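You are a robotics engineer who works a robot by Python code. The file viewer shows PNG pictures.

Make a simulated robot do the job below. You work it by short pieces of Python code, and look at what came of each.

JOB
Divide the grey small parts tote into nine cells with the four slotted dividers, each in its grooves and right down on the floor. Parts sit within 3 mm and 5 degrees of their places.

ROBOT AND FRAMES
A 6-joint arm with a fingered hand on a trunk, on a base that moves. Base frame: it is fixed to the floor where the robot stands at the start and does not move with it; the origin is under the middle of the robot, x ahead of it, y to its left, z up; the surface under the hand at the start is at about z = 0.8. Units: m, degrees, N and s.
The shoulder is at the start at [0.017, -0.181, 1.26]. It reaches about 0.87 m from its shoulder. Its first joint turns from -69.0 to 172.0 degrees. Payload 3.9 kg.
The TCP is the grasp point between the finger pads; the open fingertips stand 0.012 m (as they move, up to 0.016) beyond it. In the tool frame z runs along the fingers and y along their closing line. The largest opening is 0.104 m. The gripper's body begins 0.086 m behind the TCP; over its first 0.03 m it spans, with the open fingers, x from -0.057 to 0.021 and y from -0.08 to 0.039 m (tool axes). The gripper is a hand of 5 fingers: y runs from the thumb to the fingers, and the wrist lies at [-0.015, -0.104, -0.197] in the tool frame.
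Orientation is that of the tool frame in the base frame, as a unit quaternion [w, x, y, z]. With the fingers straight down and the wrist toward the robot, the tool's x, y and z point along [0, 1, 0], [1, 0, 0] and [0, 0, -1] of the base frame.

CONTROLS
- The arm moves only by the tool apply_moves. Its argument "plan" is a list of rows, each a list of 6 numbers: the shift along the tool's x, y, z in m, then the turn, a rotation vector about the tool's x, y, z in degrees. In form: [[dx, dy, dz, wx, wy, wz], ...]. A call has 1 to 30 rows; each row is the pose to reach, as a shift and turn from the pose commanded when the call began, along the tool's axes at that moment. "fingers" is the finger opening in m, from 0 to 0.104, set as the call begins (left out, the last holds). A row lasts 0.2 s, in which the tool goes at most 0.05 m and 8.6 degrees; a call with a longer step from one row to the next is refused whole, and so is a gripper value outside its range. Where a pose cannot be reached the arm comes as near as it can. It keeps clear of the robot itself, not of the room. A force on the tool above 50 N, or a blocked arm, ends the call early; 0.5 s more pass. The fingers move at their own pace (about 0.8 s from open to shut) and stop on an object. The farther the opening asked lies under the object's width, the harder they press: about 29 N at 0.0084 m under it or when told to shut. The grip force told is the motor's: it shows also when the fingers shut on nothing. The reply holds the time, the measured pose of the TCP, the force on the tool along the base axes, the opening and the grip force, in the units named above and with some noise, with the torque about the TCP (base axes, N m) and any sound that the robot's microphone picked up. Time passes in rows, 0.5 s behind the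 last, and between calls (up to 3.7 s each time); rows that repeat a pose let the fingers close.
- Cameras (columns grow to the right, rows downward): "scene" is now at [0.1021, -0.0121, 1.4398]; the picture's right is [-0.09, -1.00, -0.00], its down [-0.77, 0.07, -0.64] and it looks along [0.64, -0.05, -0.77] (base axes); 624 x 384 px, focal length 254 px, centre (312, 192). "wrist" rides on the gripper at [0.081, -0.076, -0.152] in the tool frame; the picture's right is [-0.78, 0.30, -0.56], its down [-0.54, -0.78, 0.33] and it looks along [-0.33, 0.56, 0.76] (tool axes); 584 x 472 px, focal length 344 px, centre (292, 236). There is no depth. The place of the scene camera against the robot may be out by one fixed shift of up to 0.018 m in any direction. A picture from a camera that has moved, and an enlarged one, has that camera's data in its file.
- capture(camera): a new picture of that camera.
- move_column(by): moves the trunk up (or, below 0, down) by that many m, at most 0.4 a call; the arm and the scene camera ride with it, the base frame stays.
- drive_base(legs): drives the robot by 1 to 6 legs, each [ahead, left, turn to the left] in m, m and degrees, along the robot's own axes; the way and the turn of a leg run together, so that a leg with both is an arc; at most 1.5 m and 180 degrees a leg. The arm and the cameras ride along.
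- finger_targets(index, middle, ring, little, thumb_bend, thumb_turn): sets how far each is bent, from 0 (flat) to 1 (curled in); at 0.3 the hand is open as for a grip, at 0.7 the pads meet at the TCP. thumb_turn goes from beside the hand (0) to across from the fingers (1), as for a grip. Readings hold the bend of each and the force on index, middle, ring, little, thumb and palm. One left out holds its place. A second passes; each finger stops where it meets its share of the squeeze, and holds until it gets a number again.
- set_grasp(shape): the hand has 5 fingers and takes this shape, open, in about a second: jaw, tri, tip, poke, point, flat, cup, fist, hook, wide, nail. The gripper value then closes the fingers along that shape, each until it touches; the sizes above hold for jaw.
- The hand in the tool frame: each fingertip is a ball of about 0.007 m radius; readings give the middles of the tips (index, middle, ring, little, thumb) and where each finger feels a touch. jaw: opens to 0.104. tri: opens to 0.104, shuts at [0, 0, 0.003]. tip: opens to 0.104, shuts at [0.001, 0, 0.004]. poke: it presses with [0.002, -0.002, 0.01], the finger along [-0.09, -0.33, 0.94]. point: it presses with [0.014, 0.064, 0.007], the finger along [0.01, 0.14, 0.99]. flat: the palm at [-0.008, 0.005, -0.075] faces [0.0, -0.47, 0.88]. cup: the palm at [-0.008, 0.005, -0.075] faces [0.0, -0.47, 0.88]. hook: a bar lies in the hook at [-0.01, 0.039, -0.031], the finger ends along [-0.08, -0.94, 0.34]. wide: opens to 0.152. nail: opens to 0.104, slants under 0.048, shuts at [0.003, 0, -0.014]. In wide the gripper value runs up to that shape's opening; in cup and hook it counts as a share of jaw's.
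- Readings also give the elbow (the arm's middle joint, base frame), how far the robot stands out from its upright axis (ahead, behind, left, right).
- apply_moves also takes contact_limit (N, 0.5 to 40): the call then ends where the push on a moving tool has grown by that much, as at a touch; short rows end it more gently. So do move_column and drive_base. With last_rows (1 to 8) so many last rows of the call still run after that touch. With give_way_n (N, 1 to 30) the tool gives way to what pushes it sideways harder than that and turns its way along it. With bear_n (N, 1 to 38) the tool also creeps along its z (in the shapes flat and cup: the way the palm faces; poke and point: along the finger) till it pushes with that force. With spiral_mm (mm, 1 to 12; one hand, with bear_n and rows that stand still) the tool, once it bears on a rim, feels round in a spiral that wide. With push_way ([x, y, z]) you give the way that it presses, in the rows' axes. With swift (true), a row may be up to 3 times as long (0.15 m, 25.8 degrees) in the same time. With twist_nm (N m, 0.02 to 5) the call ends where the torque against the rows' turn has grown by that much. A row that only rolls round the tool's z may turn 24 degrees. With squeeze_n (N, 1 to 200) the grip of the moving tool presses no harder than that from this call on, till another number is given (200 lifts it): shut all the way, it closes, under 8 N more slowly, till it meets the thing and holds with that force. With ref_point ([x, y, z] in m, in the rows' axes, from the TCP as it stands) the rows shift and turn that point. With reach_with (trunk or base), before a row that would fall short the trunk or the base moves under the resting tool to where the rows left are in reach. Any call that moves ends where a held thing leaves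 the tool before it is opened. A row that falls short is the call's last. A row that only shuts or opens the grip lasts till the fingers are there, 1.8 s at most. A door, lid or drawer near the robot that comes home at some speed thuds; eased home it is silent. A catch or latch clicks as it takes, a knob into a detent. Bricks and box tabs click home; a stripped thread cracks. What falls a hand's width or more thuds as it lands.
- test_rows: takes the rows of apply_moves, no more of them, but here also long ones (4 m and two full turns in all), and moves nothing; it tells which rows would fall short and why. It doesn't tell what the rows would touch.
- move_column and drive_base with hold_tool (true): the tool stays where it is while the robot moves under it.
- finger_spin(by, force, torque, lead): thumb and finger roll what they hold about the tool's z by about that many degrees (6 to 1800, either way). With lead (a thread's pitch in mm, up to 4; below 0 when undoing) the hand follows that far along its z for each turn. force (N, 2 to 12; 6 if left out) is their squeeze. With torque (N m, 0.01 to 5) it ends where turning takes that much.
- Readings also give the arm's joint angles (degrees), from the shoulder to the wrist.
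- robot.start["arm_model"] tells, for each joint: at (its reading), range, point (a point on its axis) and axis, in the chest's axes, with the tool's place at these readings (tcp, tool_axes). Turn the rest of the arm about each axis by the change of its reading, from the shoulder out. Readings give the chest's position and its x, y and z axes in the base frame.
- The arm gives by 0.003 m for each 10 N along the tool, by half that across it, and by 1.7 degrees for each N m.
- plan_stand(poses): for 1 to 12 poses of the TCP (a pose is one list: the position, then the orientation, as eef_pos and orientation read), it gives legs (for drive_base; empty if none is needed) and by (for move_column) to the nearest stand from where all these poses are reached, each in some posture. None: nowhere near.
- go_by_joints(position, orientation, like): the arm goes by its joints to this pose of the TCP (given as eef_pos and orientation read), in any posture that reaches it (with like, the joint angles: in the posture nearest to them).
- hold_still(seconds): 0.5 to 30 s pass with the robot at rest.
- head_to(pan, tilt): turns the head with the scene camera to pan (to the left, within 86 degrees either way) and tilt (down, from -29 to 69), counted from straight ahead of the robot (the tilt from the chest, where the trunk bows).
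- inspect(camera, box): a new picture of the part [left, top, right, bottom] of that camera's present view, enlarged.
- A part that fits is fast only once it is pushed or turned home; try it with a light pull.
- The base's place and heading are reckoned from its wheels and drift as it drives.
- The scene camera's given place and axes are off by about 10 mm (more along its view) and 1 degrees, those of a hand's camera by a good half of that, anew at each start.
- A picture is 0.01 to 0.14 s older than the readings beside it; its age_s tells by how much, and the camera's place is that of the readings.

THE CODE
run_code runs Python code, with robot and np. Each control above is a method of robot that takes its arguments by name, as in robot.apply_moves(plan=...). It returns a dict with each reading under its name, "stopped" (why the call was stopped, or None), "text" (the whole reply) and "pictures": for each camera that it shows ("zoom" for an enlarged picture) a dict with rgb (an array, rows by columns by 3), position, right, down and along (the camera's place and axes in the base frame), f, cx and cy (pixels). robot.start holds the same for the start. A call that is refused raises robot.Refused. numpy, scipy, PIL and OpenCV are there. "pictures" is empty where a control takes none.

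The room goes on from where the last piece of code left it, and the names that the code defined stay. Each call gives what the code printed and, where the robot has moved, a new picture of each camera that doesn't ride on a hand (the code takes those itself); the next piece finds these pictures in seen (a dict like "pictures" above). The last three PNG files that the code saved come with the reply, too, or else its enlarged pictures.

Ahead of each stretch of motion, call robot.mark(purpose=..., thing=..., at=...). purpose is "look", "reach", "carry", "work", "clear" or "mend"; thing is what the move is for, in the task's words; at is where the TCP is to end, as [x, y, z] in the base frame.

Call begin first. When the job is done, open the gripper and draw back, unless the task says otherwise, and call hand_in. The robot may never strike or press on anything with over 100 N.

Request:
begin()

```text
The code runs in /workdir/runs/start0.
time_s: 0.0
eef_pos: [0.4891, -0.2791, 1.0635]
orientation: [0.0, 0.707, 0.708, 0.001]
wrist_force: [1.0, -0.3, 0.0]
wrist_torque: [0.0, 0.01, 0.02]
opening: 0.1035
finger_force: 0.1
shape: jaw
bend: [0.3, 0.3, 0.3, 0.3, 0.3, 0.97]
finger forces: [0.1, 0.0, 0.0, 0.1, 0.0, 0.1]
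fingertips: [[0.0059, 0.058, 0.0037], [-0.0108, 0.0589, 0.004], [-0.0279, 0.0592, -0.0004], [-0.0421, 0.057, -0.0183], [-0.0003, -0.0595, 0.0025]]
joint angles: [33.5, 14.5, 0.0, 121.5, 16.0, -115.4, 8.3]
elbow: [0.2121, -0.263, 1.0059]
trunk travel left (down, up): [-0.363, 0.094]
robot x, y, heading: [0.0017, 0.001, 0.2]
stands out: [0.565, 0.284, 0.284, 0.342]
chest position: [-0.0226, -0.0035, 1.2592]
chest axes: [[0.9997, 0.0001, -0.0257], [0.0, 1.0, 0.0025], [0.0257, -0.0025, 0.9997]]
head pan, tilt: [-4.9, 48.9]
at 0 s; pictures: scene
```

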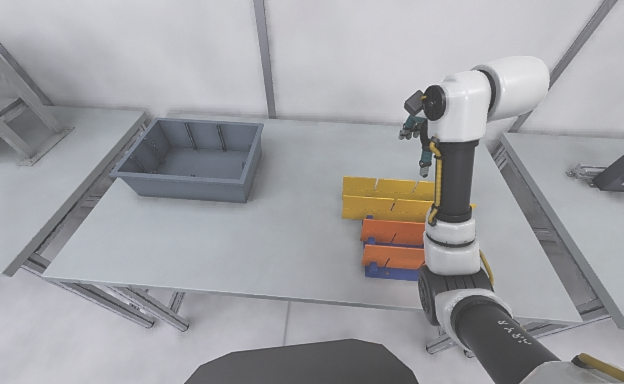

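```python
import numpy as np, json
from PIL import Image
print({k:v for k,v in robot.start.items() if k!='pictures'})
p=robot.start['pictures']
for k,v in p.items(): print(k,{a:b for a,b in v.items() if a!='rgb'})
r=robot.inspect(camera='scene',box=[100,105,280,215])
print(r['text'])
Image.fromarray(r['pictures']['zoom']['rgb']).save('tote.png')
r=robot.inspect(camera='scene',box=[325,160,490,295])
Image.fromarray(r['pictures']['zoom']['rgb']).save('div.png')
r=robot.capture(camera='wrist')
print(r['text'])
Image.fromarray(r['pictures']['wrist']['rgb']).save('w.png')
```

```text
{'stopped': None, 'text': 'time_s: 0.0\neef_pos: [0.4891, -0.2791, 1.0635]\norientation: [0.0, 0.707, 0.708, 0.001]\nwrist_force: [1.0, -0.3, 0.0]\nwrist_torque: [0.0, 0.01, 0.02]\nopening: 0.1035\nfinger_force: 0.1\nshape: jaw\nbend: [0.3, 0.3, 0.3, 0.3, 0.3, 0.97]\nfinger forces: [0.1, 0.0, 0.0, 0.1, 0.0, 0.1]\nfingertips: [[0.0059, 0.058, 0.0037], [-0.0108, 0.0589, 0.004], [-0.0279, 0.0592, -0.0004], [-0.0421, 0.057, -0.0183], [-0.0003, -0.0595, 0.0025]]\njoint angles: [33.5, 14.5, 0.0, 121.5, 16.0, -115.4, 8.3]\nelbow: [0.2121, -0.263, 1.0059]\ntrunk travel left (down, up): [-0.363, 0.094]\nrobot x, y, heading: [0.0017, 0.001, 0.2]\nstands out: [0.565, 0.284, 0.284, 0.342]\nchest position: [-0.0226, -0.0035, 1.2592]\nchest axes: [[0.9997, 0.0001, -0.0257], [0.0, 1.0, 0.0025], [0.0257, -0.0025, 0.9997]]\nhead pan, tilt: [-4.9, 48.9]', 'time_s': 0.0, 'eef_pos': [0.4891, -0.2791, 1.0635], 'orientation': [0.0, 0.707, 0.708, 0.001], 'wrist_force': [1.0, -0.3, 0.0], 'wrist_torque': [0.0, 0.01, 0.02], 'opening': 0.1035, 'finger_force': 0.1, 'shape': 'jaw', 'bend': [0.3, 0.3, 0.3, 0.3, 0.3, 0.97], 'finger forces': [0.1, 0.0, 0.0, 0.1, 0.0, 0.1], 'fingertips': [[0.0059, 0.058, 0.0037], [-0.0108, 0.0589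, 0.004], [-0.0279, 0.0592, -0.0004], [-0.0421, 0.057, -0.0183], [-0.0003, -0.0595, 0.0025]], 'joint angles': [33.5, 14.5, 0.0, 121.5, 16.0, -115.4, 8.3], 'elbow': [0.2121, -0.263, 1.0059], 'trunk travel left (down, up)': [-0.363, 0.094], 'robot x, y, heading': [0.0017, 0.001, 0.2], 'stands out': [0.565, 0.284, 0.284, 0.342], 'chest position': [-0.0226, -0.0035, 1.2592], 'chest axes': [[0.9997, 0.0001, -0.0257], [0.0, 1.0, 0.0025], [0.0257, -0.0025, 0.9997]], 'head pan, tilt': [-4.9, 48.9], 'arm_model': {'at': [33.48, 14.5, 0.0, 121.48, 15.98, -115.43, 8.25], 'range': [[-66.0, 170.0], [-23.0, 147.0], [0.0, 0.0], [2.0, 144.0], [-164.0, 164.0], [-115.0, 115.0], [-172.0, 172.0]], 'point': [[0.0385, -0.1084, 0.0013], [0.0385, -0.1781, 0.0015], [0.0917, -0.2032, -0.0785], [0.2405, -0.2616, -0.2488], [0.309, -0.2551, -0.1742], [0.4048, -0.2888, 0.0154], [0.4391, -0.289, -0.0276]], 'axis': [[-0.0001, -1.0, 0.0025], [-0.8334, -0.0013, -0.5527], [0.0, 0.0, 0.0], [-0.1384, -0.9676, 0.2111], [0.4314, 0.1329, 0.8923], [0.1124, -0.9893, 0.0931], [0.6232, -0.0028, -0.7821]], 'slides': [False, False, False, False, False, False, False], 'tcp': [0.5145, -0.2745, -0.179], 'tool_axes': [[-0.0001, 1.0, -0.0036], [0.9996, 0.0002, 0.027], [0.027, -0.0036, -0.9996]]}}
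scene {'position': array([ 0.1021, -0.0121,  1.4398]), 'right': array([-8.550e-02, -9.963e-01, -3.000e-04]), 'down': array([-0.7671,  0.066 , -0.6381]), 'along': array([ 0.6357, -0.0543, -0.77  ]), 'f': 254.0, 'cx': 312.0, 'cy': 192.0, 'age_s': 0.098}
wrist {'position': array([ 0.4136, -0.1987,  1.2167]), 'right': array([ 0.2951, -0.777 ,  0.5559]), 'down': array([-0.7776, -0.5335, -0.3329]), 'along': array([ 0.5553, -0.334 , -0.7616]), 'f': 343.9, 'cx': 292.0, 'cy': 236.0, 'age_s': 0.109}
3.47 times; it has an f, cx and cy of its own
taken
at 0 s; pictures: tote.png, div.png, w.png
```

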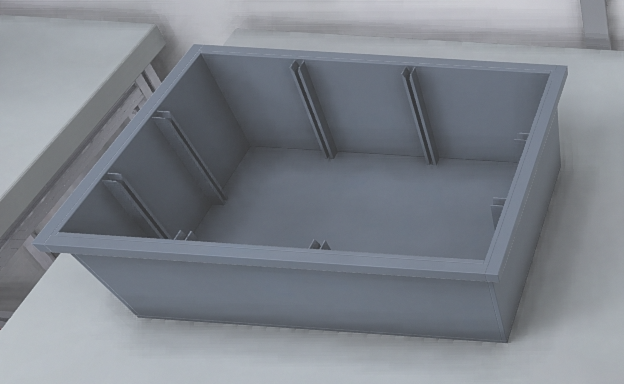

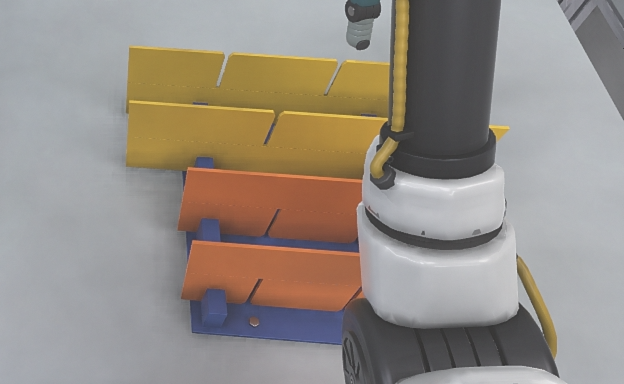

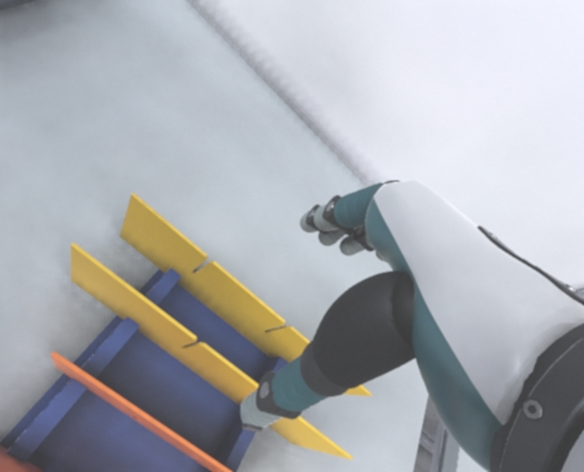

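```python
import pickle, cv2
from scipy.spatial.transform import Rotation as Rot
PICS={}
def snap(name,camera,box=None,save=True):
    if box is None:
        r=robot.capture(camera=camera); p=r['pictures'][camera]
    else:
        r=robot.inspect(camera=camera,box=box); p=r['pictures']['zoom']
    PICS[name]=p
    if save: Image.fromarray(p['rgb']).save(name+'.png')
    return p
def ray(p,u,v):
    d=np.array(p['along'])+np.array(p['right'])*(u-p['cx'])/p['f']+np.array(p['down'])*(v-p['cy'])/p['f']
    return np.array(p['position']),d/np.linalg.norm(d)
def atz(p,u,v,z):
    o,d=ray(p,u,v); return o+d*(z-o[2])/d[2]
def proj(p,X):
    X=np.asarray(X,float)-np.array(p['position'])
    z=X@np.array(p['along'])
    return np.stack([p['cx']+p['f']*(X@np.array(p['right']))/z,p['cy']+p['f']*(X@np.array(p['down']))/z],-1)
def tri(obs):
    A=np.zeros((3,3));b=np.zeros(3)
    for p,u,v in obs:
        o,d=ray(p,u,v);M=np.eye(3)-np.outer(d,d);A+=M;b+=M@o
    X=np.linalg.solve(A,b)
    return X,[np.round(proj(p,X)-[u,v],1) for p,u,v in obs]
np.set_printoptions(precision=4,suppress=True,linewidth=160)
snap('s0','scene',save=False); snap('w0','wrist',save=False)
a=snap('t0a','scene',[105,110,209,174]); b=snap('t0b','scene',[170,110,274,174]); 
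c=snap('w0z','wrist',[0,170,380,472])
for p in (a,b,c): print(p['rgb'].shape,p['f'],p['cx'],p['cy'])
```

```text
(384, 624, 3) 1524.1 1242.0 492.0
(384, 624, 3) 1524.1 852.0 492.0
(472, 584, 3) 528.5 448.8 109.3
at 0 s; pictures: t0a.png, t0b.png, w0z.png
```

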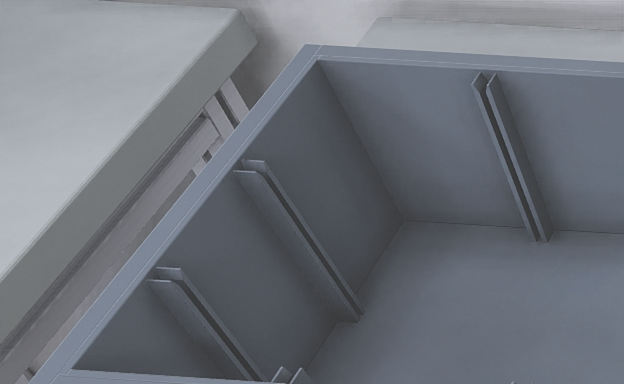

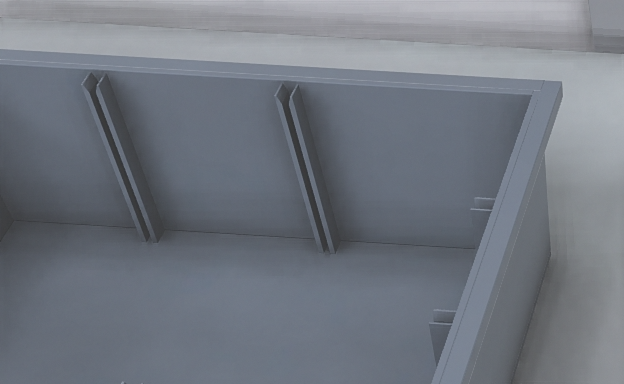

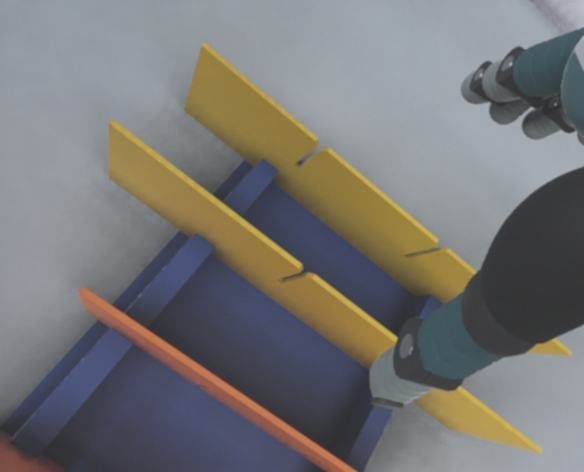

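```python
a=snap('t0c','scene',[105,150,209,214]); b=snap('t0d','scene',[170,150,274,214]); 
c=snap('d0a','scene',[335,168,439,232]);
for p in (a,b,c): print(p['rgb'].shape,p['f'],p['cx'],p['cy'])
```

```text
(384, 624, 3) 1524.1 1242.0 252.0
(384, 624, 3) 1524.1 852.0 252.0
(384, 624, 3) 1524.1 -138.0 144.0
at 0 s; pictures: t0c.png, t0d.png, d0a.png
```

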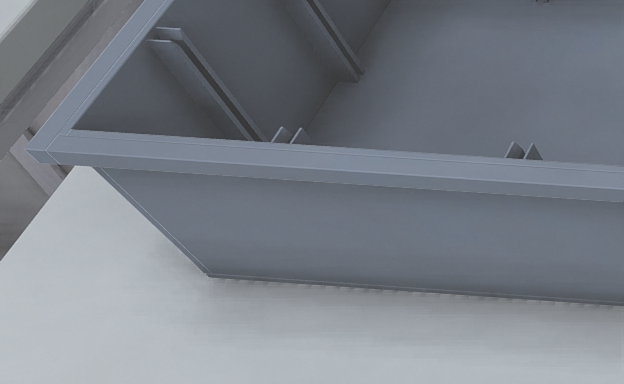

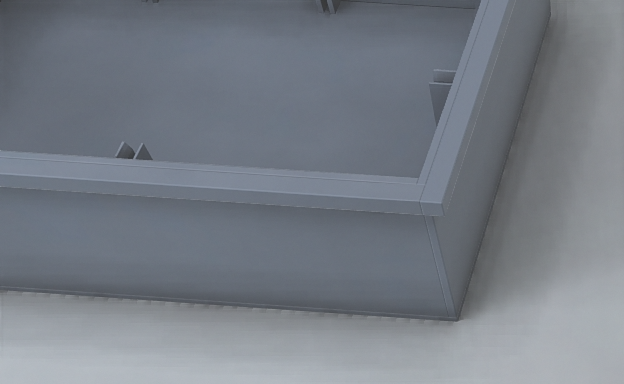

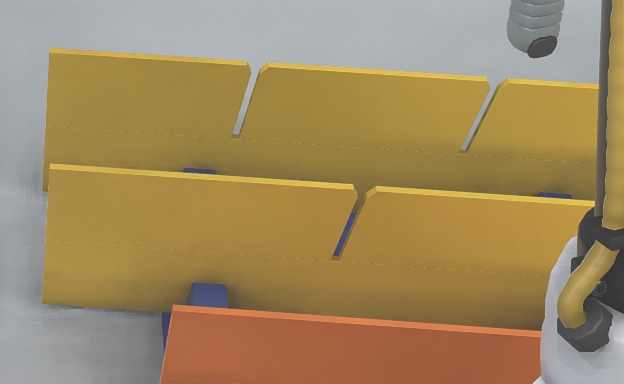

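```python
a=snap('d0b','scene',[345,215,449,279+0]); b=snap('d0c','scene',[410,168,514,232]); 
c=snap('w0y','wrist',[0,330,175,472]);
for p in (a,b,c): print(p['rgb'].shape,p['f'],p['cx'],p['cy'])
```

```text
(384, 624, 3) 1524.1 -198.0 -138.0
(384, 624, 3) 1524.1 -588.0 144.0
(472, 584, 3) 1143.1 970.6 -312.5
at 0 s; pictures: d0b.png, d0c.png, w0y.png
```

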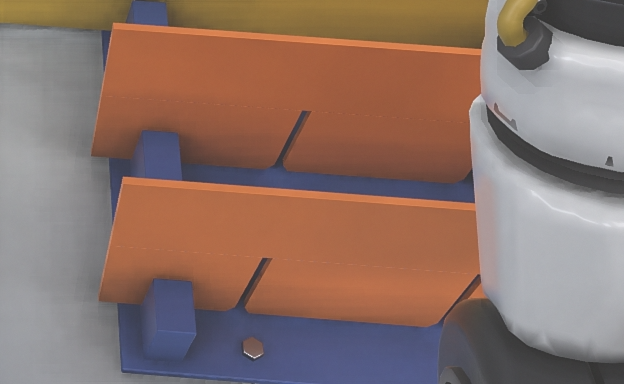

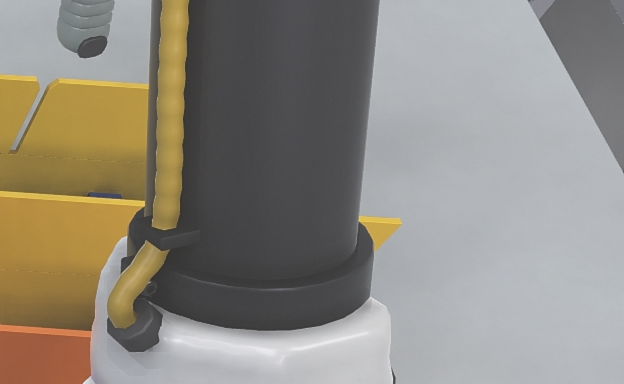

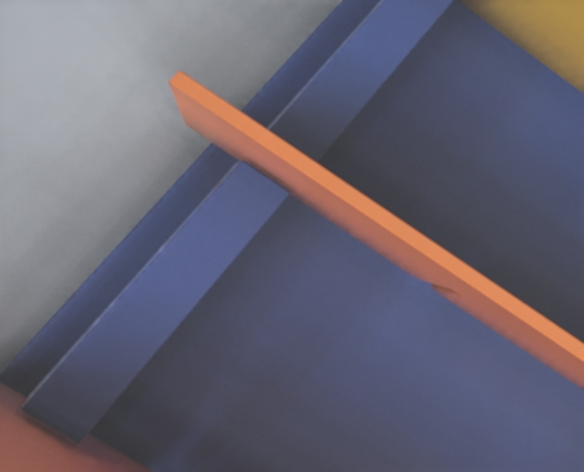

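```python
P=PICS
for n,obs in dict(
 Y1_TL=[(P['d0a'],50,49),(P['w0z'],205,44)],
 Y1_BL=[(P['d0a'],43,190),(P['w0z'],185,109)],
 Y2_TL=[(P['d0a'],50,165),(P['w0z'],112,122)],
 Y2_BL=[(P['d0a'],43,302),(P['w0z'],109,178)],
 Y2_TR=[(P['d0c'],402,220),(P['w0z'],542,451)],
 Y1_s1=[(P['d0a'],258,62),(P['w0z'],323,145)],
 Y1_s2=[(P['d0a'],497,78),(P['w0z'],442,245)],
 Y2_s1=[(P['d0a'],365,185),(P['w0z'],305,269)],
 O1_TL=[(P['d0b'],113,24),(P['w0z'],82,289)],
 O1_BL=[(P['d0b'],92,155),(P['w0z'],84,310)],
 ).items():
    print(n,*tri(obs))
print('tote')
for z in (0.8,):
    print('bottom near-left',atz(P['t0c'],209,276,z),'near right',atz(P['t0d'],459,321,z),'far right',atz(P['t0b'],550,255,z))
    print('floor far-left',atz(P['t0a'],403,221,z+.003))
for z in (0.88,0.89,0.9,0.91):
    print(z,'inner FL',atz(P['t0a'],318,60,z),'FR',atz(P['t0b'],532,95,z),'NL',atz(P['t0c'],71,128,z),'NR',atz(P['t0d'],418,178,z))
```

```text
Y1_TL [ 0.5992 -0.1579  0.886 ] [array([21.2, 18.7]), array([ -5.1, -21.4])]
Y1_BL [ 0.5945 -0.1648  0.7805] [array([21.7, 14.5]), array([ -6.4, -16.7])]
Y2_TL [ 0.5228 -0.1452  0.8932] [array([24.2, 16.9]), array([ -8.9, -23.2])]
Y2_BL [ 0.5191 -0.1519  0.7874] [array([23.2, 13.4]), array([ -8.5, -17.4])]
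Y2_TR [ 0.447  -0.4585  0.9321] [array([ 7.9, -4. ]), array([-5.5, -1.3])]
Y1_s1 [ 0.5621 -0.2486  0.9155] [array([26.3,  9.1]), array([-10.7, -17.3])]
Y1_s2 [ 0.5261 -0.3368  0.944 ] [array([19.8, -3.2]), array([-11.7,  -7.2])]
Y2_s1 [ 0.4867 -0.2727  0.9209] [array([22.3,  2.8]), array([-11.5, -12.2])]
O1_TL [ 0.4407 -0.1827  0.902 ] [array([26.1, 10.3]), array([-13.3, -20.3])]
O1_BL [ 0.4376 -0.1889  0.795 ] [array([22.9,  8.8]), array([-10.1, -14.8])]
tote
bottom near-left [0.6613 0.4982 0.8   ] near right [0.6011 0.1526 0.8   ] far right [0.8384 0.1146 0.8   ]
floor far-left [0.8968 0.4559 0.803 ]
0.88 inner FL [0.9623 0.4926 0.88  ] FR [0.8935 0.1156 0.88  ] NL [0.6977 0.5383 0.88  ] NR [0.6304 0.1593 0.88  ]
0.89 inner FL [0.9469 0.4836 0.89  ] FR [0.8793 0.1133 0.89  ] NL [0.6871 0.5285 0.89  ] NR [0.6209 0.1562 0.89  ]
0.9 inner FL [0.9315 0.4746 0.9   ] FR [0.8652 0.111  0.9   ] NL [0.6765 0.5186 0.9   ] NR [0.6115 0.1531 0.9   ]
0.91 inner FL [0.9162 0.4656 0.91  ] FR [0.8511 0.1087 0.91  ] NL [0.6658 0.5088 0.91  ] NR [0.602  0.1501 0.91  ]
at 0 s; pictures: none, as the robot has not moved
```

```python
from scipy.optimize import least_squares
def camR(p): return np.array([p['right'],p['down'],p['along']]).T
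def ortho(M):
    U,S,Vt=np.linalg.svd(M); return U@Vt
def adj(p,rv=(0,0,0),dt=(0,0,0)):
    q=dict(p); R=ortho(camR(p))@Rot.from_rotvec(rv).as_matrix()
    q['right'],q['down'],q['along']=R.T; q['position']=np.array(p['position'])+dt
    return q
def Rz(a): return Rot.from_euler('z',a,degrees=True).as_matrix()
# tote frame: X = across (away from the robot), Y = along (to the left)
def tote_pts(v):
    x,y,yaw,W,L,H,t,fl,ft=v
    T=lambda a:np.array([x,y,0.8])+Rz(yaw)@np.array(a)
    return T
obs=[('t0a',318,60,lambda W,L,H,t,f,ft:(W/2,L/2,H)),('t0b',532,95,lambda W,L,H,t,f,ft:(W/2,-L/2,H)),
('t0c',71,128,lambda W,L,H,t,f,ft:(-W/2,L/2,H)),('t0d',418,178,lambda W,L,H,t,f,ft:(-W/2,-L/2,H)),
('t0a',305,44,lambda W,L,H,t,f,ft:(W/2+f,L/2+f,H)),('t0b',562,81,lambda W,L,H,t,f,ft:(W/2+f,-L/2-f,H)),
('t0c',26,149,lambda W,L,H,t,f,ft:(-W/2-f,L/2+f,H)),('t0d',442,203,lambda W,L,H,t,f,ft:(-W/2-f,-L/2-f,H)),
('t0c',209,276,lambda W,L,H,t,f,ft:(-W/2-t,L/2+t,0)),('t0d',459,321,lambda W,L,H,t,f,ft:(-W/2-t,-L/2-t,0)),
('t0b',550,255,lambda W,L,H,t,f,ft:(W/2+t,-L/2-t,0)),('t0a',403,221,lambda W,L,H,t,f,ft:(W/2,L/2,ft))]
def res(v):
    T=tote_pts(v[:9]); r=[]
    for n,u,w,fn in obs:
        p=P[n]; R=Rot.from_rotvec([v[9],v[10],0]).as_matrix(); q=dict(p)
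        q['right'],q['down'],q['along']=(R@ortho(camR(p))).T
        r+=list(proj(q,T(fn(*v[3:9])))-[u,w])
    return np.array(r)
s=least_squares(res,[.77,.31,-10,.26,.37,.1,.003,.012,.003,0,0]); print(s.x,np.degrees(s.x[9:]),np.round(s.fun,1))
v=s.x
def fixcam(p):
    R=Rot.from_rotvec([v[9],v[10],0]).as_matrix(); q=dict(p); q['right'],q['down'],q['along']=(R@ortho(camR(p))).T; return q
def toT(X): return Rz(v[2]).T@(X-np.array([v[0],v[1],.8]))
def atplane(p,u,w,pt,n):
    o,d=ray(p,u,w); return o+d*((pt-o)@n)/(d@n)
T=tote_pts(v[:9])
for n,u,w in [('t0b',153,241),('t0b',330,253),('t0a',361,317)]:
    print(n,toT(atz(fixcam(P[n]),u,w,.8+v[8])))
for n,u,w in [('t0b',91,72),('t0b',105,73),('t0b',283,84),('t0b',297,85)]:
    print('far wall',toT(atplane(fixcam(P[n]),u,w,T((v[3]/2,0,0)),Rz(v[2])[:,0])))
for n,u,w in [('t0a',244,160),('t0a',234,170),('t0a',157,267),('t0a',146,279)]:
    print('left wall',toT(atplane(fixcam(P[n]),u,w,T((0,v[4]/2,0)),Rz(v[2])[:,1])))
print('div')
for z in (0.89,0.9):
  for n,u,w in [('d0a',50,49),('d0a',258,62),('d0a',497,78),('d0a',50,165),('d0a',365,185),('d0c',402,220),('d0b',113,24),('d0b',123,178)]:
    print(z,atz(fixcam(P[n]),u,w,z))
for n,u,w in [('d0a',43,302),('d0b',92,155),('d0b',279,167),('d0b',470,181),('d0b',99,301),('d0b',241,311),('d0b',436,326)]:
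    print(atz(fixcam(P[n]),u,w,0.808))
```

```text
[ 0.7483  0.2936 -9.2519  0.2504  0.353   0.1159 -0.0043  0.0142 -0.0043 -0.0153 -0.002 ] [-0.8765 -0.1146] [-0.4 -0.4  0.1  0.   1.   0.7  0.8 -0.2  0.2 -0.  -0.1  0.6 -0.9 -0.5 -0.5 -0.3  0.5  0.3 -1.2  0.1  1.  -0.6 -0.5  0.2]
t0b [ 0.115   0.0812 -0.0043]
t0b [ 0.1141 -0.0326 -0.0043]
t0a [ 0.038   0.1639 -0.0043]
far wall [0.1252 0.0808 0.1139]
far wall [0.1252 0.0726 0.1138]
far wall [ 0.1252 -0.0316  0.1134]
far wall [ 0.1252 -0.0398  0.1133]
left wall [0.0363 0.1765 0.113 ]
left wall [0.0264 0.1765 0.114 ]
left wall [-0.0514  0.1765  0.114 ]
left wall [-0.0611  0.1765  0.1147]
div
0.89 [ 0.6129 -0.1578  0.89  ]
0.89 [ 0.5967 -0.2593  0.89  ]
0.89 [ 0.5777 -0.3744  0.89  ]
0.89 [ 0.5394 -0.1456  0.89  ]
0.89 [ 0.5168 -0.2893  0.89  ]
0.89 [ 0.4803 -0.5064  0.89  ]
0.89 [ 0.4575 -0.186   0.89  ]
0.89 [ 0.3842 -0.174   0.89  ]
0.9 [ 0.6036 -0.1552  0.9   ]
0.9 [ 0.5877 -0.2548  0.9   ]
0.9 [ 0.569  -0.3678  0.9   ]
0.9 [ 0.5314 -0.1432  0.9   ]
0.9 [ 0.5093 -0.2843  0.9   ]
0.9 [ 0.4734 -0.4974  0.9   ]
0.9 [ 0.4511 -0.1828  0.9   ]
0.9 [ 0.3791 -0.171   0.9   ]
[ 0.5178 -0.1476  0.808 ]
[ 0.4391 -0.1863  0.808 ]
[ 0.4262 -0.272   0.808 ]
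[ 0.4122 -0.3585  0.808 ]
[ 0.3683 -0.1745  0.808 ]
[ 0.3589 -0.2353  0.808 ]
[ 0.3455 -0.3181  0.808 ]
at 0 s; pictures: none, as the robot has not moved
```

```python
from PIL import ImageDraw
def crop(p,u,v,r=30,s=6,marks=None,lines=None,stretch=True):
    im=Image.fromarray(p['rgb']).crop((int(u-r),int(v-r),int(u+r),int(v+r))).resize((2*r*s,2*r*s),Image.BICUBIC)
    if stretch:
        a=np.asarray(im).astype(float); m=a.mean(2); m=m[m>0]; lo,hi=np.percentile(m,[0.5,99.5]); im=Image.fromarray(np.clip((a-lo)/(hi-lo+1e-6)*225+15,0,255).astype(np.uint8))
    d=ImageDraw.Draw(im); u0,v0=int(u-r),int(v-r)
    step=10 if r<=60 else 20
    for k in range((u0//step+1)*step,u0+2*r,step):
        d.line([((k-u0)*s,0),((k-u0)*s,6)],fill='red'); d.text(((k-u0)*s-8,7),str(k),fill='red')
    for k in range((v0//step+1)*step,v0+2*r,step):
        d.line([(0,(k-v0)*s),(6,(k-v0)*s)],fill='red'); d.text((8,(k-v0)*s-5),str(k),fill='red')
    for m in (marks if marks is not None else []):
        x,y=(m[0]-u0)*s,(m[1]-v0)*s; d.ellipse([x-2,y-2,x+2,y+2],outline='lime')
    for a,b in (lines or []):
        d.line([((a[0]-u0)*s,(a[1]-v0)*s),((b[0]-u0)*s,(b[1]-v0)*s)],fill='lime')
    return im
def montage(ims,cols,name):
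    w,h=ims[0].size; rows=-(-len(ims)//cols); M=Image.new('RGB',(w*cols,h*rows))
    for i,im in enumerate(ims): M.paste(im,((i%cols)*w,(i//cols)*h))
    M.save(name)
montage([crop(P[n],u,w,marks=[(u,w)]) for n,u,w,_ in obs],4,'m.png')
```

```text
at 0 s; pictures: m.png
```

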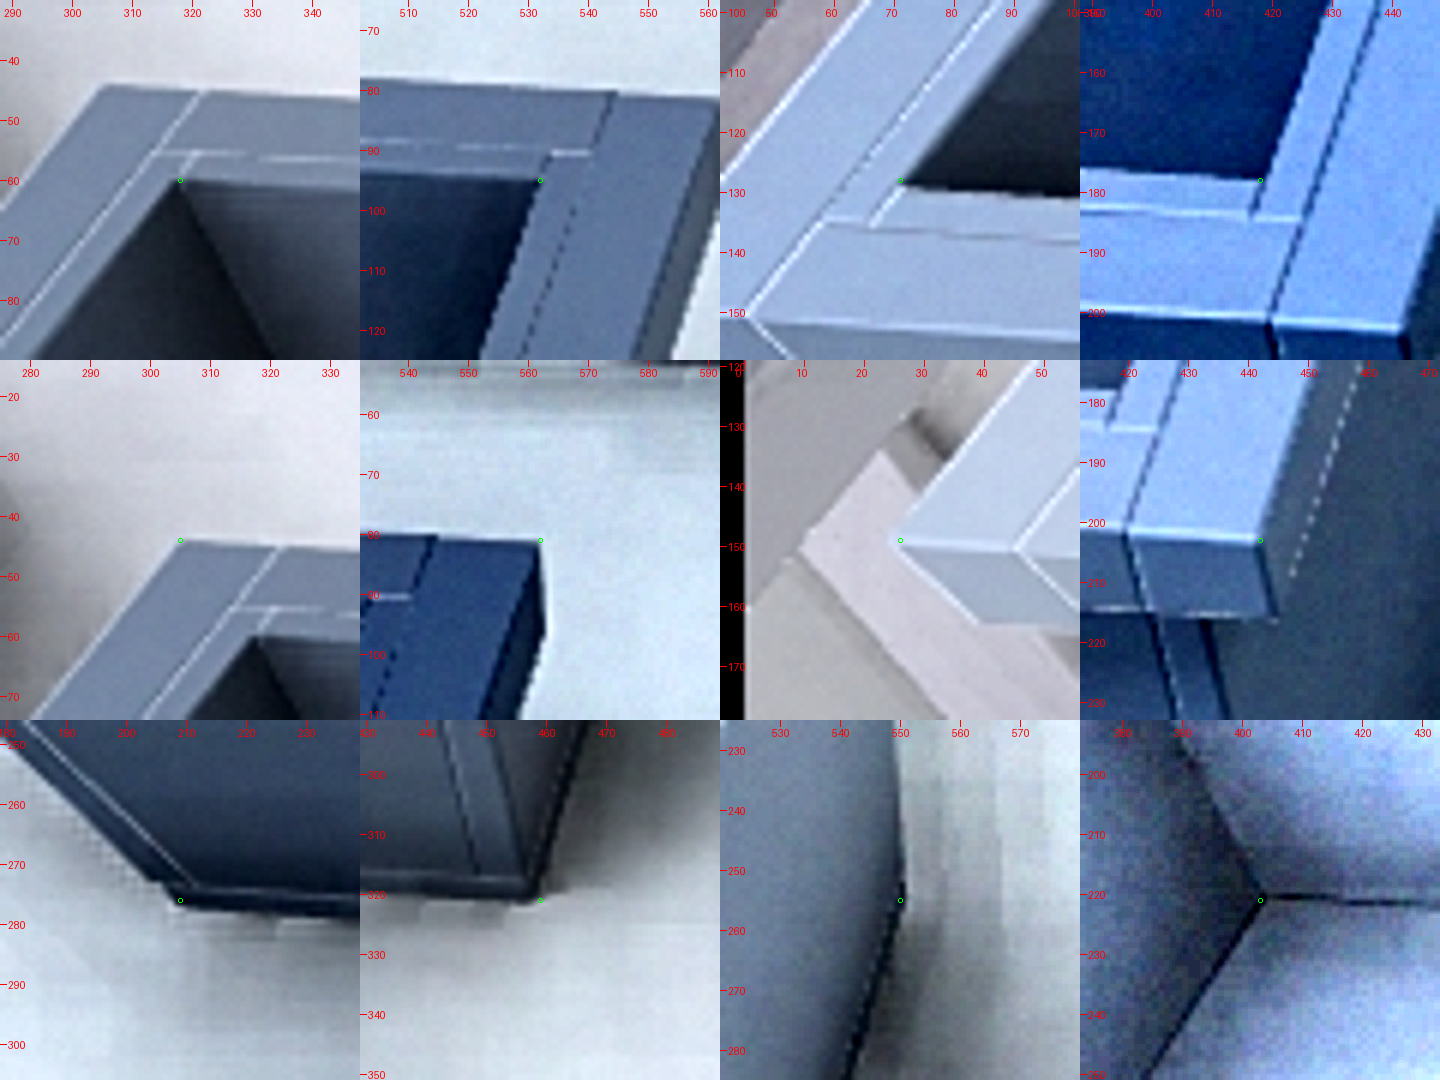

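```python
obs=[('t0a',317.5,59.7,lambda W,L,H,t,f,ft:(W/2,L/2,H)),('t0b',532,95,lambda W,L,H,t,f,ft:(W/2,-L/2,H)),
('t0c',71,128.7,lambda W,L,H,t,f,ft:(-W/2,L/2,H)),('t0d',419,178,lambda W,L,H,t,f,ft:(-W/2,-L/2,H)),
('t0a',305.3,44,lambda W,L,H,t,f,ft:(W/2+f,L/2+f,H)),('t0b',562,81.3,lambda W,L,H,t,f,ft:(W/2+f,-L/2-f,H)),
('t0c',25,149.5,lambda W,L,H,t,f,ft:(-W/2-f,L/2+f,H)),('t0d',442,203,lambda W,L,H,t,f,ft:(-W/2-f,-L/2-f,H)),
('t0c',209,277,lambda W,L,H,t,f,ft:(-W/2-t,L/2+t,0)),('t0d',458,321.5,lambda W,L,H,t,f,ft:(-W/2-t,-L/2-t,0)),
('t0b',551,256,lambda W,L,H,t,f,ft:(W/2+t,-L/2-t,0)),('t0a',403,220.5,lambda W,L,H,t,f,ft:(W/2,L/2,ft))]
def mk(free):
  def res(x):
    d=dict(t=.004,ft=.004,k=0,fs=0); d.update(dict(zip(free,x[9:])))
    T=lambda a:np.array([x[0],x[1],0.8])+Rz(x[2])@np.array(a); r=[]
    for n,u,w,fn in obs:
        p=P[n]; R=Rot.from_rotvec([x[7],x[8],0]).as_matrix(); q=dict(p)
        q['right'],q['down'],q['along']=(R@ortho(camR(p))).T
        uv=(proj(q,T(fn(x[3],x[4],x[5],d['t'],x[6],d['ft'])))-[p['cx'],p['cy']])/p['f']
        uv=uv*(1+d['fs']+d['k']*(uv@uv))*p['f']+[p['cx'],p['cy']]
        r+=list(uv-[u,w])
    return np.array(r)
  return res
for free in ([],['k'],['fs'],['k','fs'],['t','ft'],['k','t','ft']):
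    s=least_squares(mk(free),[.77,.31,-10,.26,.37,.1,.014,0,0]+[0]*len(free)); print(free,s.x,np.degrees(s.x[7:9]),'rms',np.sqrt(np.mean(s.fun**2)))
```

```text
[] [ 0.7363  0.2925 -9.448   0.2384  0.3433  0.1167  0.0177 -0.0122  0.0072] [-0.6996  0.4128] rms 5.633252322691304
['k'] [ 0.7341  0.2901 -9.4824  0.2354  0.3349  0.1146  0.0169 -0.0077  0.0095  0.0399] [-0.4439  0.5445] rms 5.440158035886877
['fs'] [ 0.7157  0.3057 -8.4138  0.2514  0.3605  0.1233  0.0172 -0.0299  0.0299 -0.0896] [-1.7121  1.7147] rms 4.800189674150024
['k', 'fs'] [ 0.6849  0.3623 -5.6011  0.3049  0.4566  0.1543  0.0213 -0.0978  0.0666 -0.0613 -0.2778] [-5.6039  3.8166] rms 4.041547356691096
['t', 'ft'] [ 0.749   0.2934 -9.2251  0.2509  0.3533  0.1163  0.0143 -0.0157 -0.0032 -0.0044 -0.0035] [-0.898  -0.1805] rms 0.38129601382954437
['k', 't', 'ft'] [ 0.7489  0.2933 -9.2258  0.2508  0.3528  0.1162  0.0142 -0.0155 -0.003   0.0017 -0.0044 -0.0034] [-0.8877 -0.1733] rms 0.37580259857071857
at 0 s; pictures: none, as the robot has not moved
```

```python
AM=robot.start['arm_model']
AT=np.array(AM['at']); PT=np.array(AM['point']); AX=np.array(AM['axis']); RNG=np.array(AM['range'])
ACT=[0,1,3,4,5,6]
for i in ACT: AX[i]/=np.linalg.norm(AX[i])
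TCP0=np.array(AM['tcp']); TR0=ortho(np.array(AM['tool_axes']).T)
def rod(a,t):
    K=np.array([[0,-a[2],a[1]],[a[2],0,-a[0]],[-a[1],a[0],0]]); return np.eye(3)+np.sin(t)*K+(1-np.cos(t))*K@K
def fk(q,full=False):
    R=np.eye(3);t=np.zeros(3);pts=[];axs=[]
    for k,i in enumerate(ACT):
        pts.append(R@PT[i]+t);axs.append(R@AX[i])
        Ri=rod(AX[i],np.radians(q[k]-AT[i])); t=R@(PT[i]-Ri@PT[i])+t; R=R@Ri
    return (R@TCP0+t,R@TR0,np.array(pts),np.array(axs)) if full else (R@TCP0+t,R@TR0)
LO=RNG[ACT,0];HI=RNG[ACT,1]
def logR(R):
    return cv2.Rodrigues(R)[0].ravel()
def ik(p,R,q0,it=60,lim=True):
    q=np.array(q0,float)
    for _ in range(it):
        x,Rq,pts,axs=fk(q,True)
        e=np.r_[p-x,0.3*logR(R@Rq.T)]
        if np.linalg.norm(e)<1e-4: return q,True
        J=np.vstack([np.cross(axs,x-pts).T,0.3*axs.T])
        dq=np.degrees(J.T@np.linalg.solve(J@J.T+1e-4*np.eye(6),e)); m=np.abs(dq).max()
        if m>25: dq*=25/m
        q=q+dq
        if lim: q=np.clip(q,LO,HI)
    return q,False
print(np.round(fk(AT[ACT],True)[2],4))
print('q=0',fk(np.zeros(6),True))
def Rtool(psi,tilt=0,lean=0):
    R0=np.array([[0,1,0],[1,0,0],[0,0,-1.]]).T
    return Rz(psi)@R0@Rot.from_euler('y',tilt,degrees=True).as_matrix()@Rot.from_euler('x',lean,degrees=True).as_matrix()
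def quat(R):
    x,y,z,w=Rot.from_matrix(R).as_quat(); return [w,x,y,z]
def pose(p,R): return [float(a) for a in list(p)+quat(R)]
for name,ps in dict(
  Y1pick=[pose([.555,-.325,z],Rtool(-9)) for z in (.89,.96)],
  Y2pick180=[pose([.495,-.315,z],Rtool(171)) for z in (.89,.96)],
  Yplace=[pose([.78,.29,z],Rtool(-9)) for z in (.89,1.02)],
  Yplace180=[pose([.69,.3,z],Rtool(171)) for z in (.89,1.02)],
  Op90=[pose([.76,.37,z],Rtool(81)) for z in (.89,1.02)],
  Om90=[pose([.76,.26,z],Rtool(-99)) for z in (.89,1.02)],
  all0=[pose([.555,-.325,z],Rtool(-9)) for z in (.89,.96)]+[pose([.78,.29,z],Rtool(-9)) for z in (.89,1.02)]).items():
    print(name,robot.plan_stand(poses=ps)['text'])
```

```text
[[ 0.0385 -0.1084  0.0013]
 [ 0.0385 -0.1781  0.0015]
 [ 0.2405 -0.2616 -0.2488]
 [ 0.309  -0.2551 -0.1742]
 [ 0.4048 -0.2888  0.0154]
 [ 0.4391 -0.289  -0.0276]]
q=0 (array([ 0.0042, -0.2269, -0.8528]), array([[ 0.0002,  0.7993, -0.6009],
       [ 1.    , -0.0016, -0.0018],
       [-0.0024, -0.6009, -0.7993]]), array([[ 0.0385, -0.1084,  0.0013],
       [ 0.0385, -0.1781,  0.0015],
       [ 0.0688, -0.1789, -0.3294],
       [ 0.039 , -0.1791, -0.4264],
       [ 0.0393, -0.2414, -0.6323],
       [ 0.0394, -0.2416, -0.6873]]), array([[-0.0001, -1.    ,  0.0025],
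       [-1.    ,  0.0001, -0.0013],
       [-0.    , -1.    ,  0.0025],
       [ 0.0012, -0.0025, -1.    ],
       [-0.    , -1.    ,  0.0025],
       [ 0.0012, -0.0025, -1.    ]]))
Y1pick legs: []
by: 0.0
Y2pick180 legs: [[0.075, 0.075, 0.0]]
by: -0.2
Yplace legs: [[0.15, 0.45, 0.0]]
by: -0.1
Yplace180 legs: [[0.15, 0.15, 0.0], [0.0, 0.0, 60.0]]
by: -0.2
Op90 legs: [[0.15, 0.3, 0.0], [0.0, 0.0, 30.0]]
by: -0.2
Om90 legs: [[0.15, 0.15, 0.0], [0.0, 0.0, 60.0]]
by: -0.2
all0 legs: [[0.075, 0.3, 0.0]]
by: -0.1
at 0 s; pictures: scene
```

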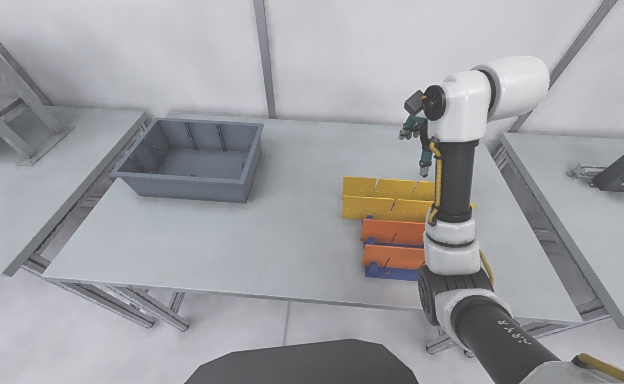

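```python
CH_P=np.array(robot.start['chest position'])-np.array([0.0017,0.001,0]); CH_R=Rz(-0.2)@ortho(np.array(robot.start['chest axes']).T)
def tochest(p,R,base=(0,0,0),dz=0,chp=None,chr_=None):
    B=Rz(base[2]); cp=np.array([base[0],base[1],dz])+B@(CH_P if chp is None else chp); cR=B@(CH_R if chr_ is None else chr_)
    return cR.T@(np.array(p)-cp),cR.T@R
rng=np.random.default_rng(0)
SEEDS=[np.array([a,b,c,d,e,f],float) for a,b,c in ((40,15,80),(60,70,60)) for d,e in ((0,-90),(90,-90),(-90,-90),(0,90),(140,90),(-140,90)) for f in (-100,0,100)]
def allik(p,R,seeds=SEEDS):
    out=[]
    for s in seeds:
        q,ok=ik(p,R,s,it=25,lim=False)
        if ok:
            q=(q+180)%360-180
            if np.all(q>=LO)&np.all(q<=HI) and not any(np.abs(q-o).max()<2 for o in out): out.append(q)
    return out
def margin(q): return float(np.min(np.minimum(q-LO,HI-q)))
import time; t0=time.time()
for (x,y) in [(0.5,-0.32),(0.55,-0.15),(0.45,-0.1),(0.4,-0.32)]:
  for z in (0.9,1.02):
    print('---',x,y,z)
    for psi in range(-180,180,30):
        print(psi,[np.round(q).astype(int).tolist() for q in allik(*tochest([x,y,z],Rtool(psi)),SEEDS[::2])])
print(time.time()-t0)
```

```text
--- 0.5 -0.32 0.9
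-180 []
-150 []
-120 []
-90 [[31, -2, 80, -41, -106, 78]]
-60 [[23, 0, 94, -31, -94, 51]]
-30 [[18, 8, 104, -10, -88, 27]]
0 [[15, 20, 108, 18, -84, 6], [-59, 138, 100, -18, -16, 155]]
30 [[18, 29, 103, 46, -83, -20], [20, 41, 83, -119, 72, 144]]
60 [[27, 31, 91, 62, -95, -51], [-65, 139, 88, 42, 33, 45], [29, 37, 67, -112, 88, 108]]
90 [[39, 25, 74, 62, -113, -82], [42, 32, 50, -120, 106, 76]]
120 []
150 []
--- 0.5 -0.32 1.02
-180 []
-150 []
-120 []
-90 []
-60 [[35, 0, 101, -33, -110, 41]]
-30 [[31, 9, 112, -9, -107, 22], [31, 37, 109, -160, 104, -148], [-38, 145, 122, 43, -36, 131]]
0 [[27, 24, 116, 24, -103, 10], [28, 46, 102, -135, 88, -172], [-36, 131, 118, 33, -21, 101]]
30 [[28, 35, 111, 53, -97, -10], [30, 46, 90, -116, 86, 154], [-40, 128, 100, -5, 14, 111]]
60 [[36, 35, 98, 70, -105, -39], [-46, 133, 89, 12, 38, 73], [39, 40, 74, -110, 100, 120]]
90 [[-56, 142, 73, 13, 65, 52]]
120 []
150 []
--- 0.55 -0.15 0.9
-180 []
-150 []
-120 []
-90 [[41, -21, 57, -54, -104, 94], [39, -13, 79, 128, 113, -105]]
-60 [[31, -23, 75, -54, -89, 61], [30, -11, 94, 137, 99, -133]]
-30 [[26, -21, 88, -39, -80, 28], [25, -3, 100, 160, 91, -156]]
0 [[25, -14, 96, -14, -82, -2]]
30 [[28, -5, 96, 13, -89, -26], [28, 14, 87, -148, 81, 151]]
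60 [[34, 2, 88, 34, -98, -49], [35, 15, 71, -134, 88, 119]]
90 [[44, 3, 71, 42, -110, -76], [46, 13, 52, -134, 101, 88]]
120 [[60, 9, 27, -145, 109, 55]]
150 []
--- 0.55 -0.15 1.02
-180 []
-150 []
-120 []
-90 []
-60 [[40, -13, 102, 131, 113, -145]]
-30 [[36, -3, 108, 158, 108, -162]]
0 [[37, -16, 102, -16, -100, -4]]
30 [[39, -5, 103, 13, -107, -21], [39, 15, 93, -147, 97, 158]]
60 [[44, 2, 95, 37, -113, -39], [45, 16, 78, -133, 102, 129]]
90 [[54, 13, 60, -131, 113, 99]]
120 []
150 []
--- 0.45 -0.1 0.9
-180 []
-150 []
-120 []
-90 []
-60 []
-30 [[7, -20, 122, 146, 90, -166]]
0 []
30 [[13, -20, 116, -1, -96, -32], [13, 9, 111, -154, 89, 158]]
60 [[19, -9, 112, 24, -108, -47], [19, 12, 98, -136, 94, 130]]
90 [[28, 10, 85, -131, 107, 102]]
120 []
150 []
--- 0.45 -0.1 1.02
-180 []
-150 []
-120 []
-90 []
-60 []
-30 []
0 []
30 [[28, 10, 118, -150, 108, 166]]
60 [[32, 13, 105, -132, 109, 142]]
90 []
120 []
150 []
--- 0.4 -0.32 0.9
-180 []
-150 []
-120 []
-90 [[15, -3, 104, -44, -111, 71]]
-60 [[8, 0, 116, -32, -100, 48]]
-30 [[1, 12, 125, -7, -93, 31], [1, 49, 121, -156, 86, -130]]
0 [[-6, 34, 128, 24, -79, 21], [-6, 62, 114, -133, 60, -156], [-52, 112, 123, 0, -33, 112]]
30 [[-8, 52, 124, 55, -65, -4], [-49, 108, 115, 3, -6, 81], [-48, 135, 120, 151, 14, -42], [-5, 61, 102, -105, 55, 156], [-50, 110, 110, -21, -1, 107], [-49, 131, 104, -122, -8, -132]]
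60 [[3, 51, 114, 78, -78, -40], [-53, 117, 104, 8, 21, 59], [6, 52, 90, -95, 77, 117]]
90 [[17, 41, 102, 82, -104, -68], [-60, 129, 91, 7, 44, 42], [19, 43, 77, -102, 102, 88]]
120 []
150 []
--- 0.4 -0.32 1.02
-180 []
-150 []
-120 []
-90 []
-60 []
-30 [[16, 59, 127, -141, 101, -127]]
0 [[1, 59, 139, 43, -85, 40], [-18, 117, 119, -110, 32, -125], [4, 80, 120, -116, 65, -148], [-14, 87, 139, 44, -60, 60]]
30 [[-11, 94, 109, -81, 41, 164], [-2, 83, 109, -89, 53, 166]]
60 [[11, 68, 121, 94, -76, -29], [-27, 108, 102, -35, 40, 103], [15, 61, 96, -88, 84, 129]]
90 [[27, 50, 109, 97, -109, -54], [-39, 123, 94, -13, 55, 64], [30, 47, 84, -94, 112, 101]]
120 [[-47, 136, 85, -9, 71, 38]]
150 [[-52, 146, 80, -15, 81, 16]]
7.0411903858184814
at 0 s; pictures: none, as the robot has not moved
```

```python
s0=fixcam(P['s0'])
TY=-9.23
def toTab(X): return Rz(TY).T@np.array(X)
for n,u,w,z in [('edge L',42,277,.8),('edge R',582,322,.8),('foot L',187,331,0),('foot L2',153,327,0),('foot R',428,352,0),('foot R2',470,356,0)]:
    print(n,toTab(atz(s0,u,w,z)))
print(toTab([.749,.293,0]),toTab([.565,-.326,0]),toTab([.354,-.291,0]))
snap('legL','scene',[10,250,220,384]); snap('legR','scene',[400,270,624,384])
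Image.fromarray(cv2.resize(P['s0']['rgb'],None,fx=2,fy=2,interpolation=cv2.INTER_CUBIC)).save('s0.png')
```

```text
edge L [0.2973 0.6933 0.8   ]
edge R [ 0.2972 -0.622   0.8   ]
foot L [0.338  0.6323 0.    ]
foot L2 [0.3422 0.8102 0.    ]
foot R [ 0.3404 -0.5652  0.    ]
foot R2 [ 0.3393 -0.7653  0.    ]
[0.6923 0.4093 0.    ] [ 0.61   -0.2312  0.    ] [ 0.3961 -0.2305  0.    ]
at 0 s; pictures: legL.png, legR.png, s0.png
```

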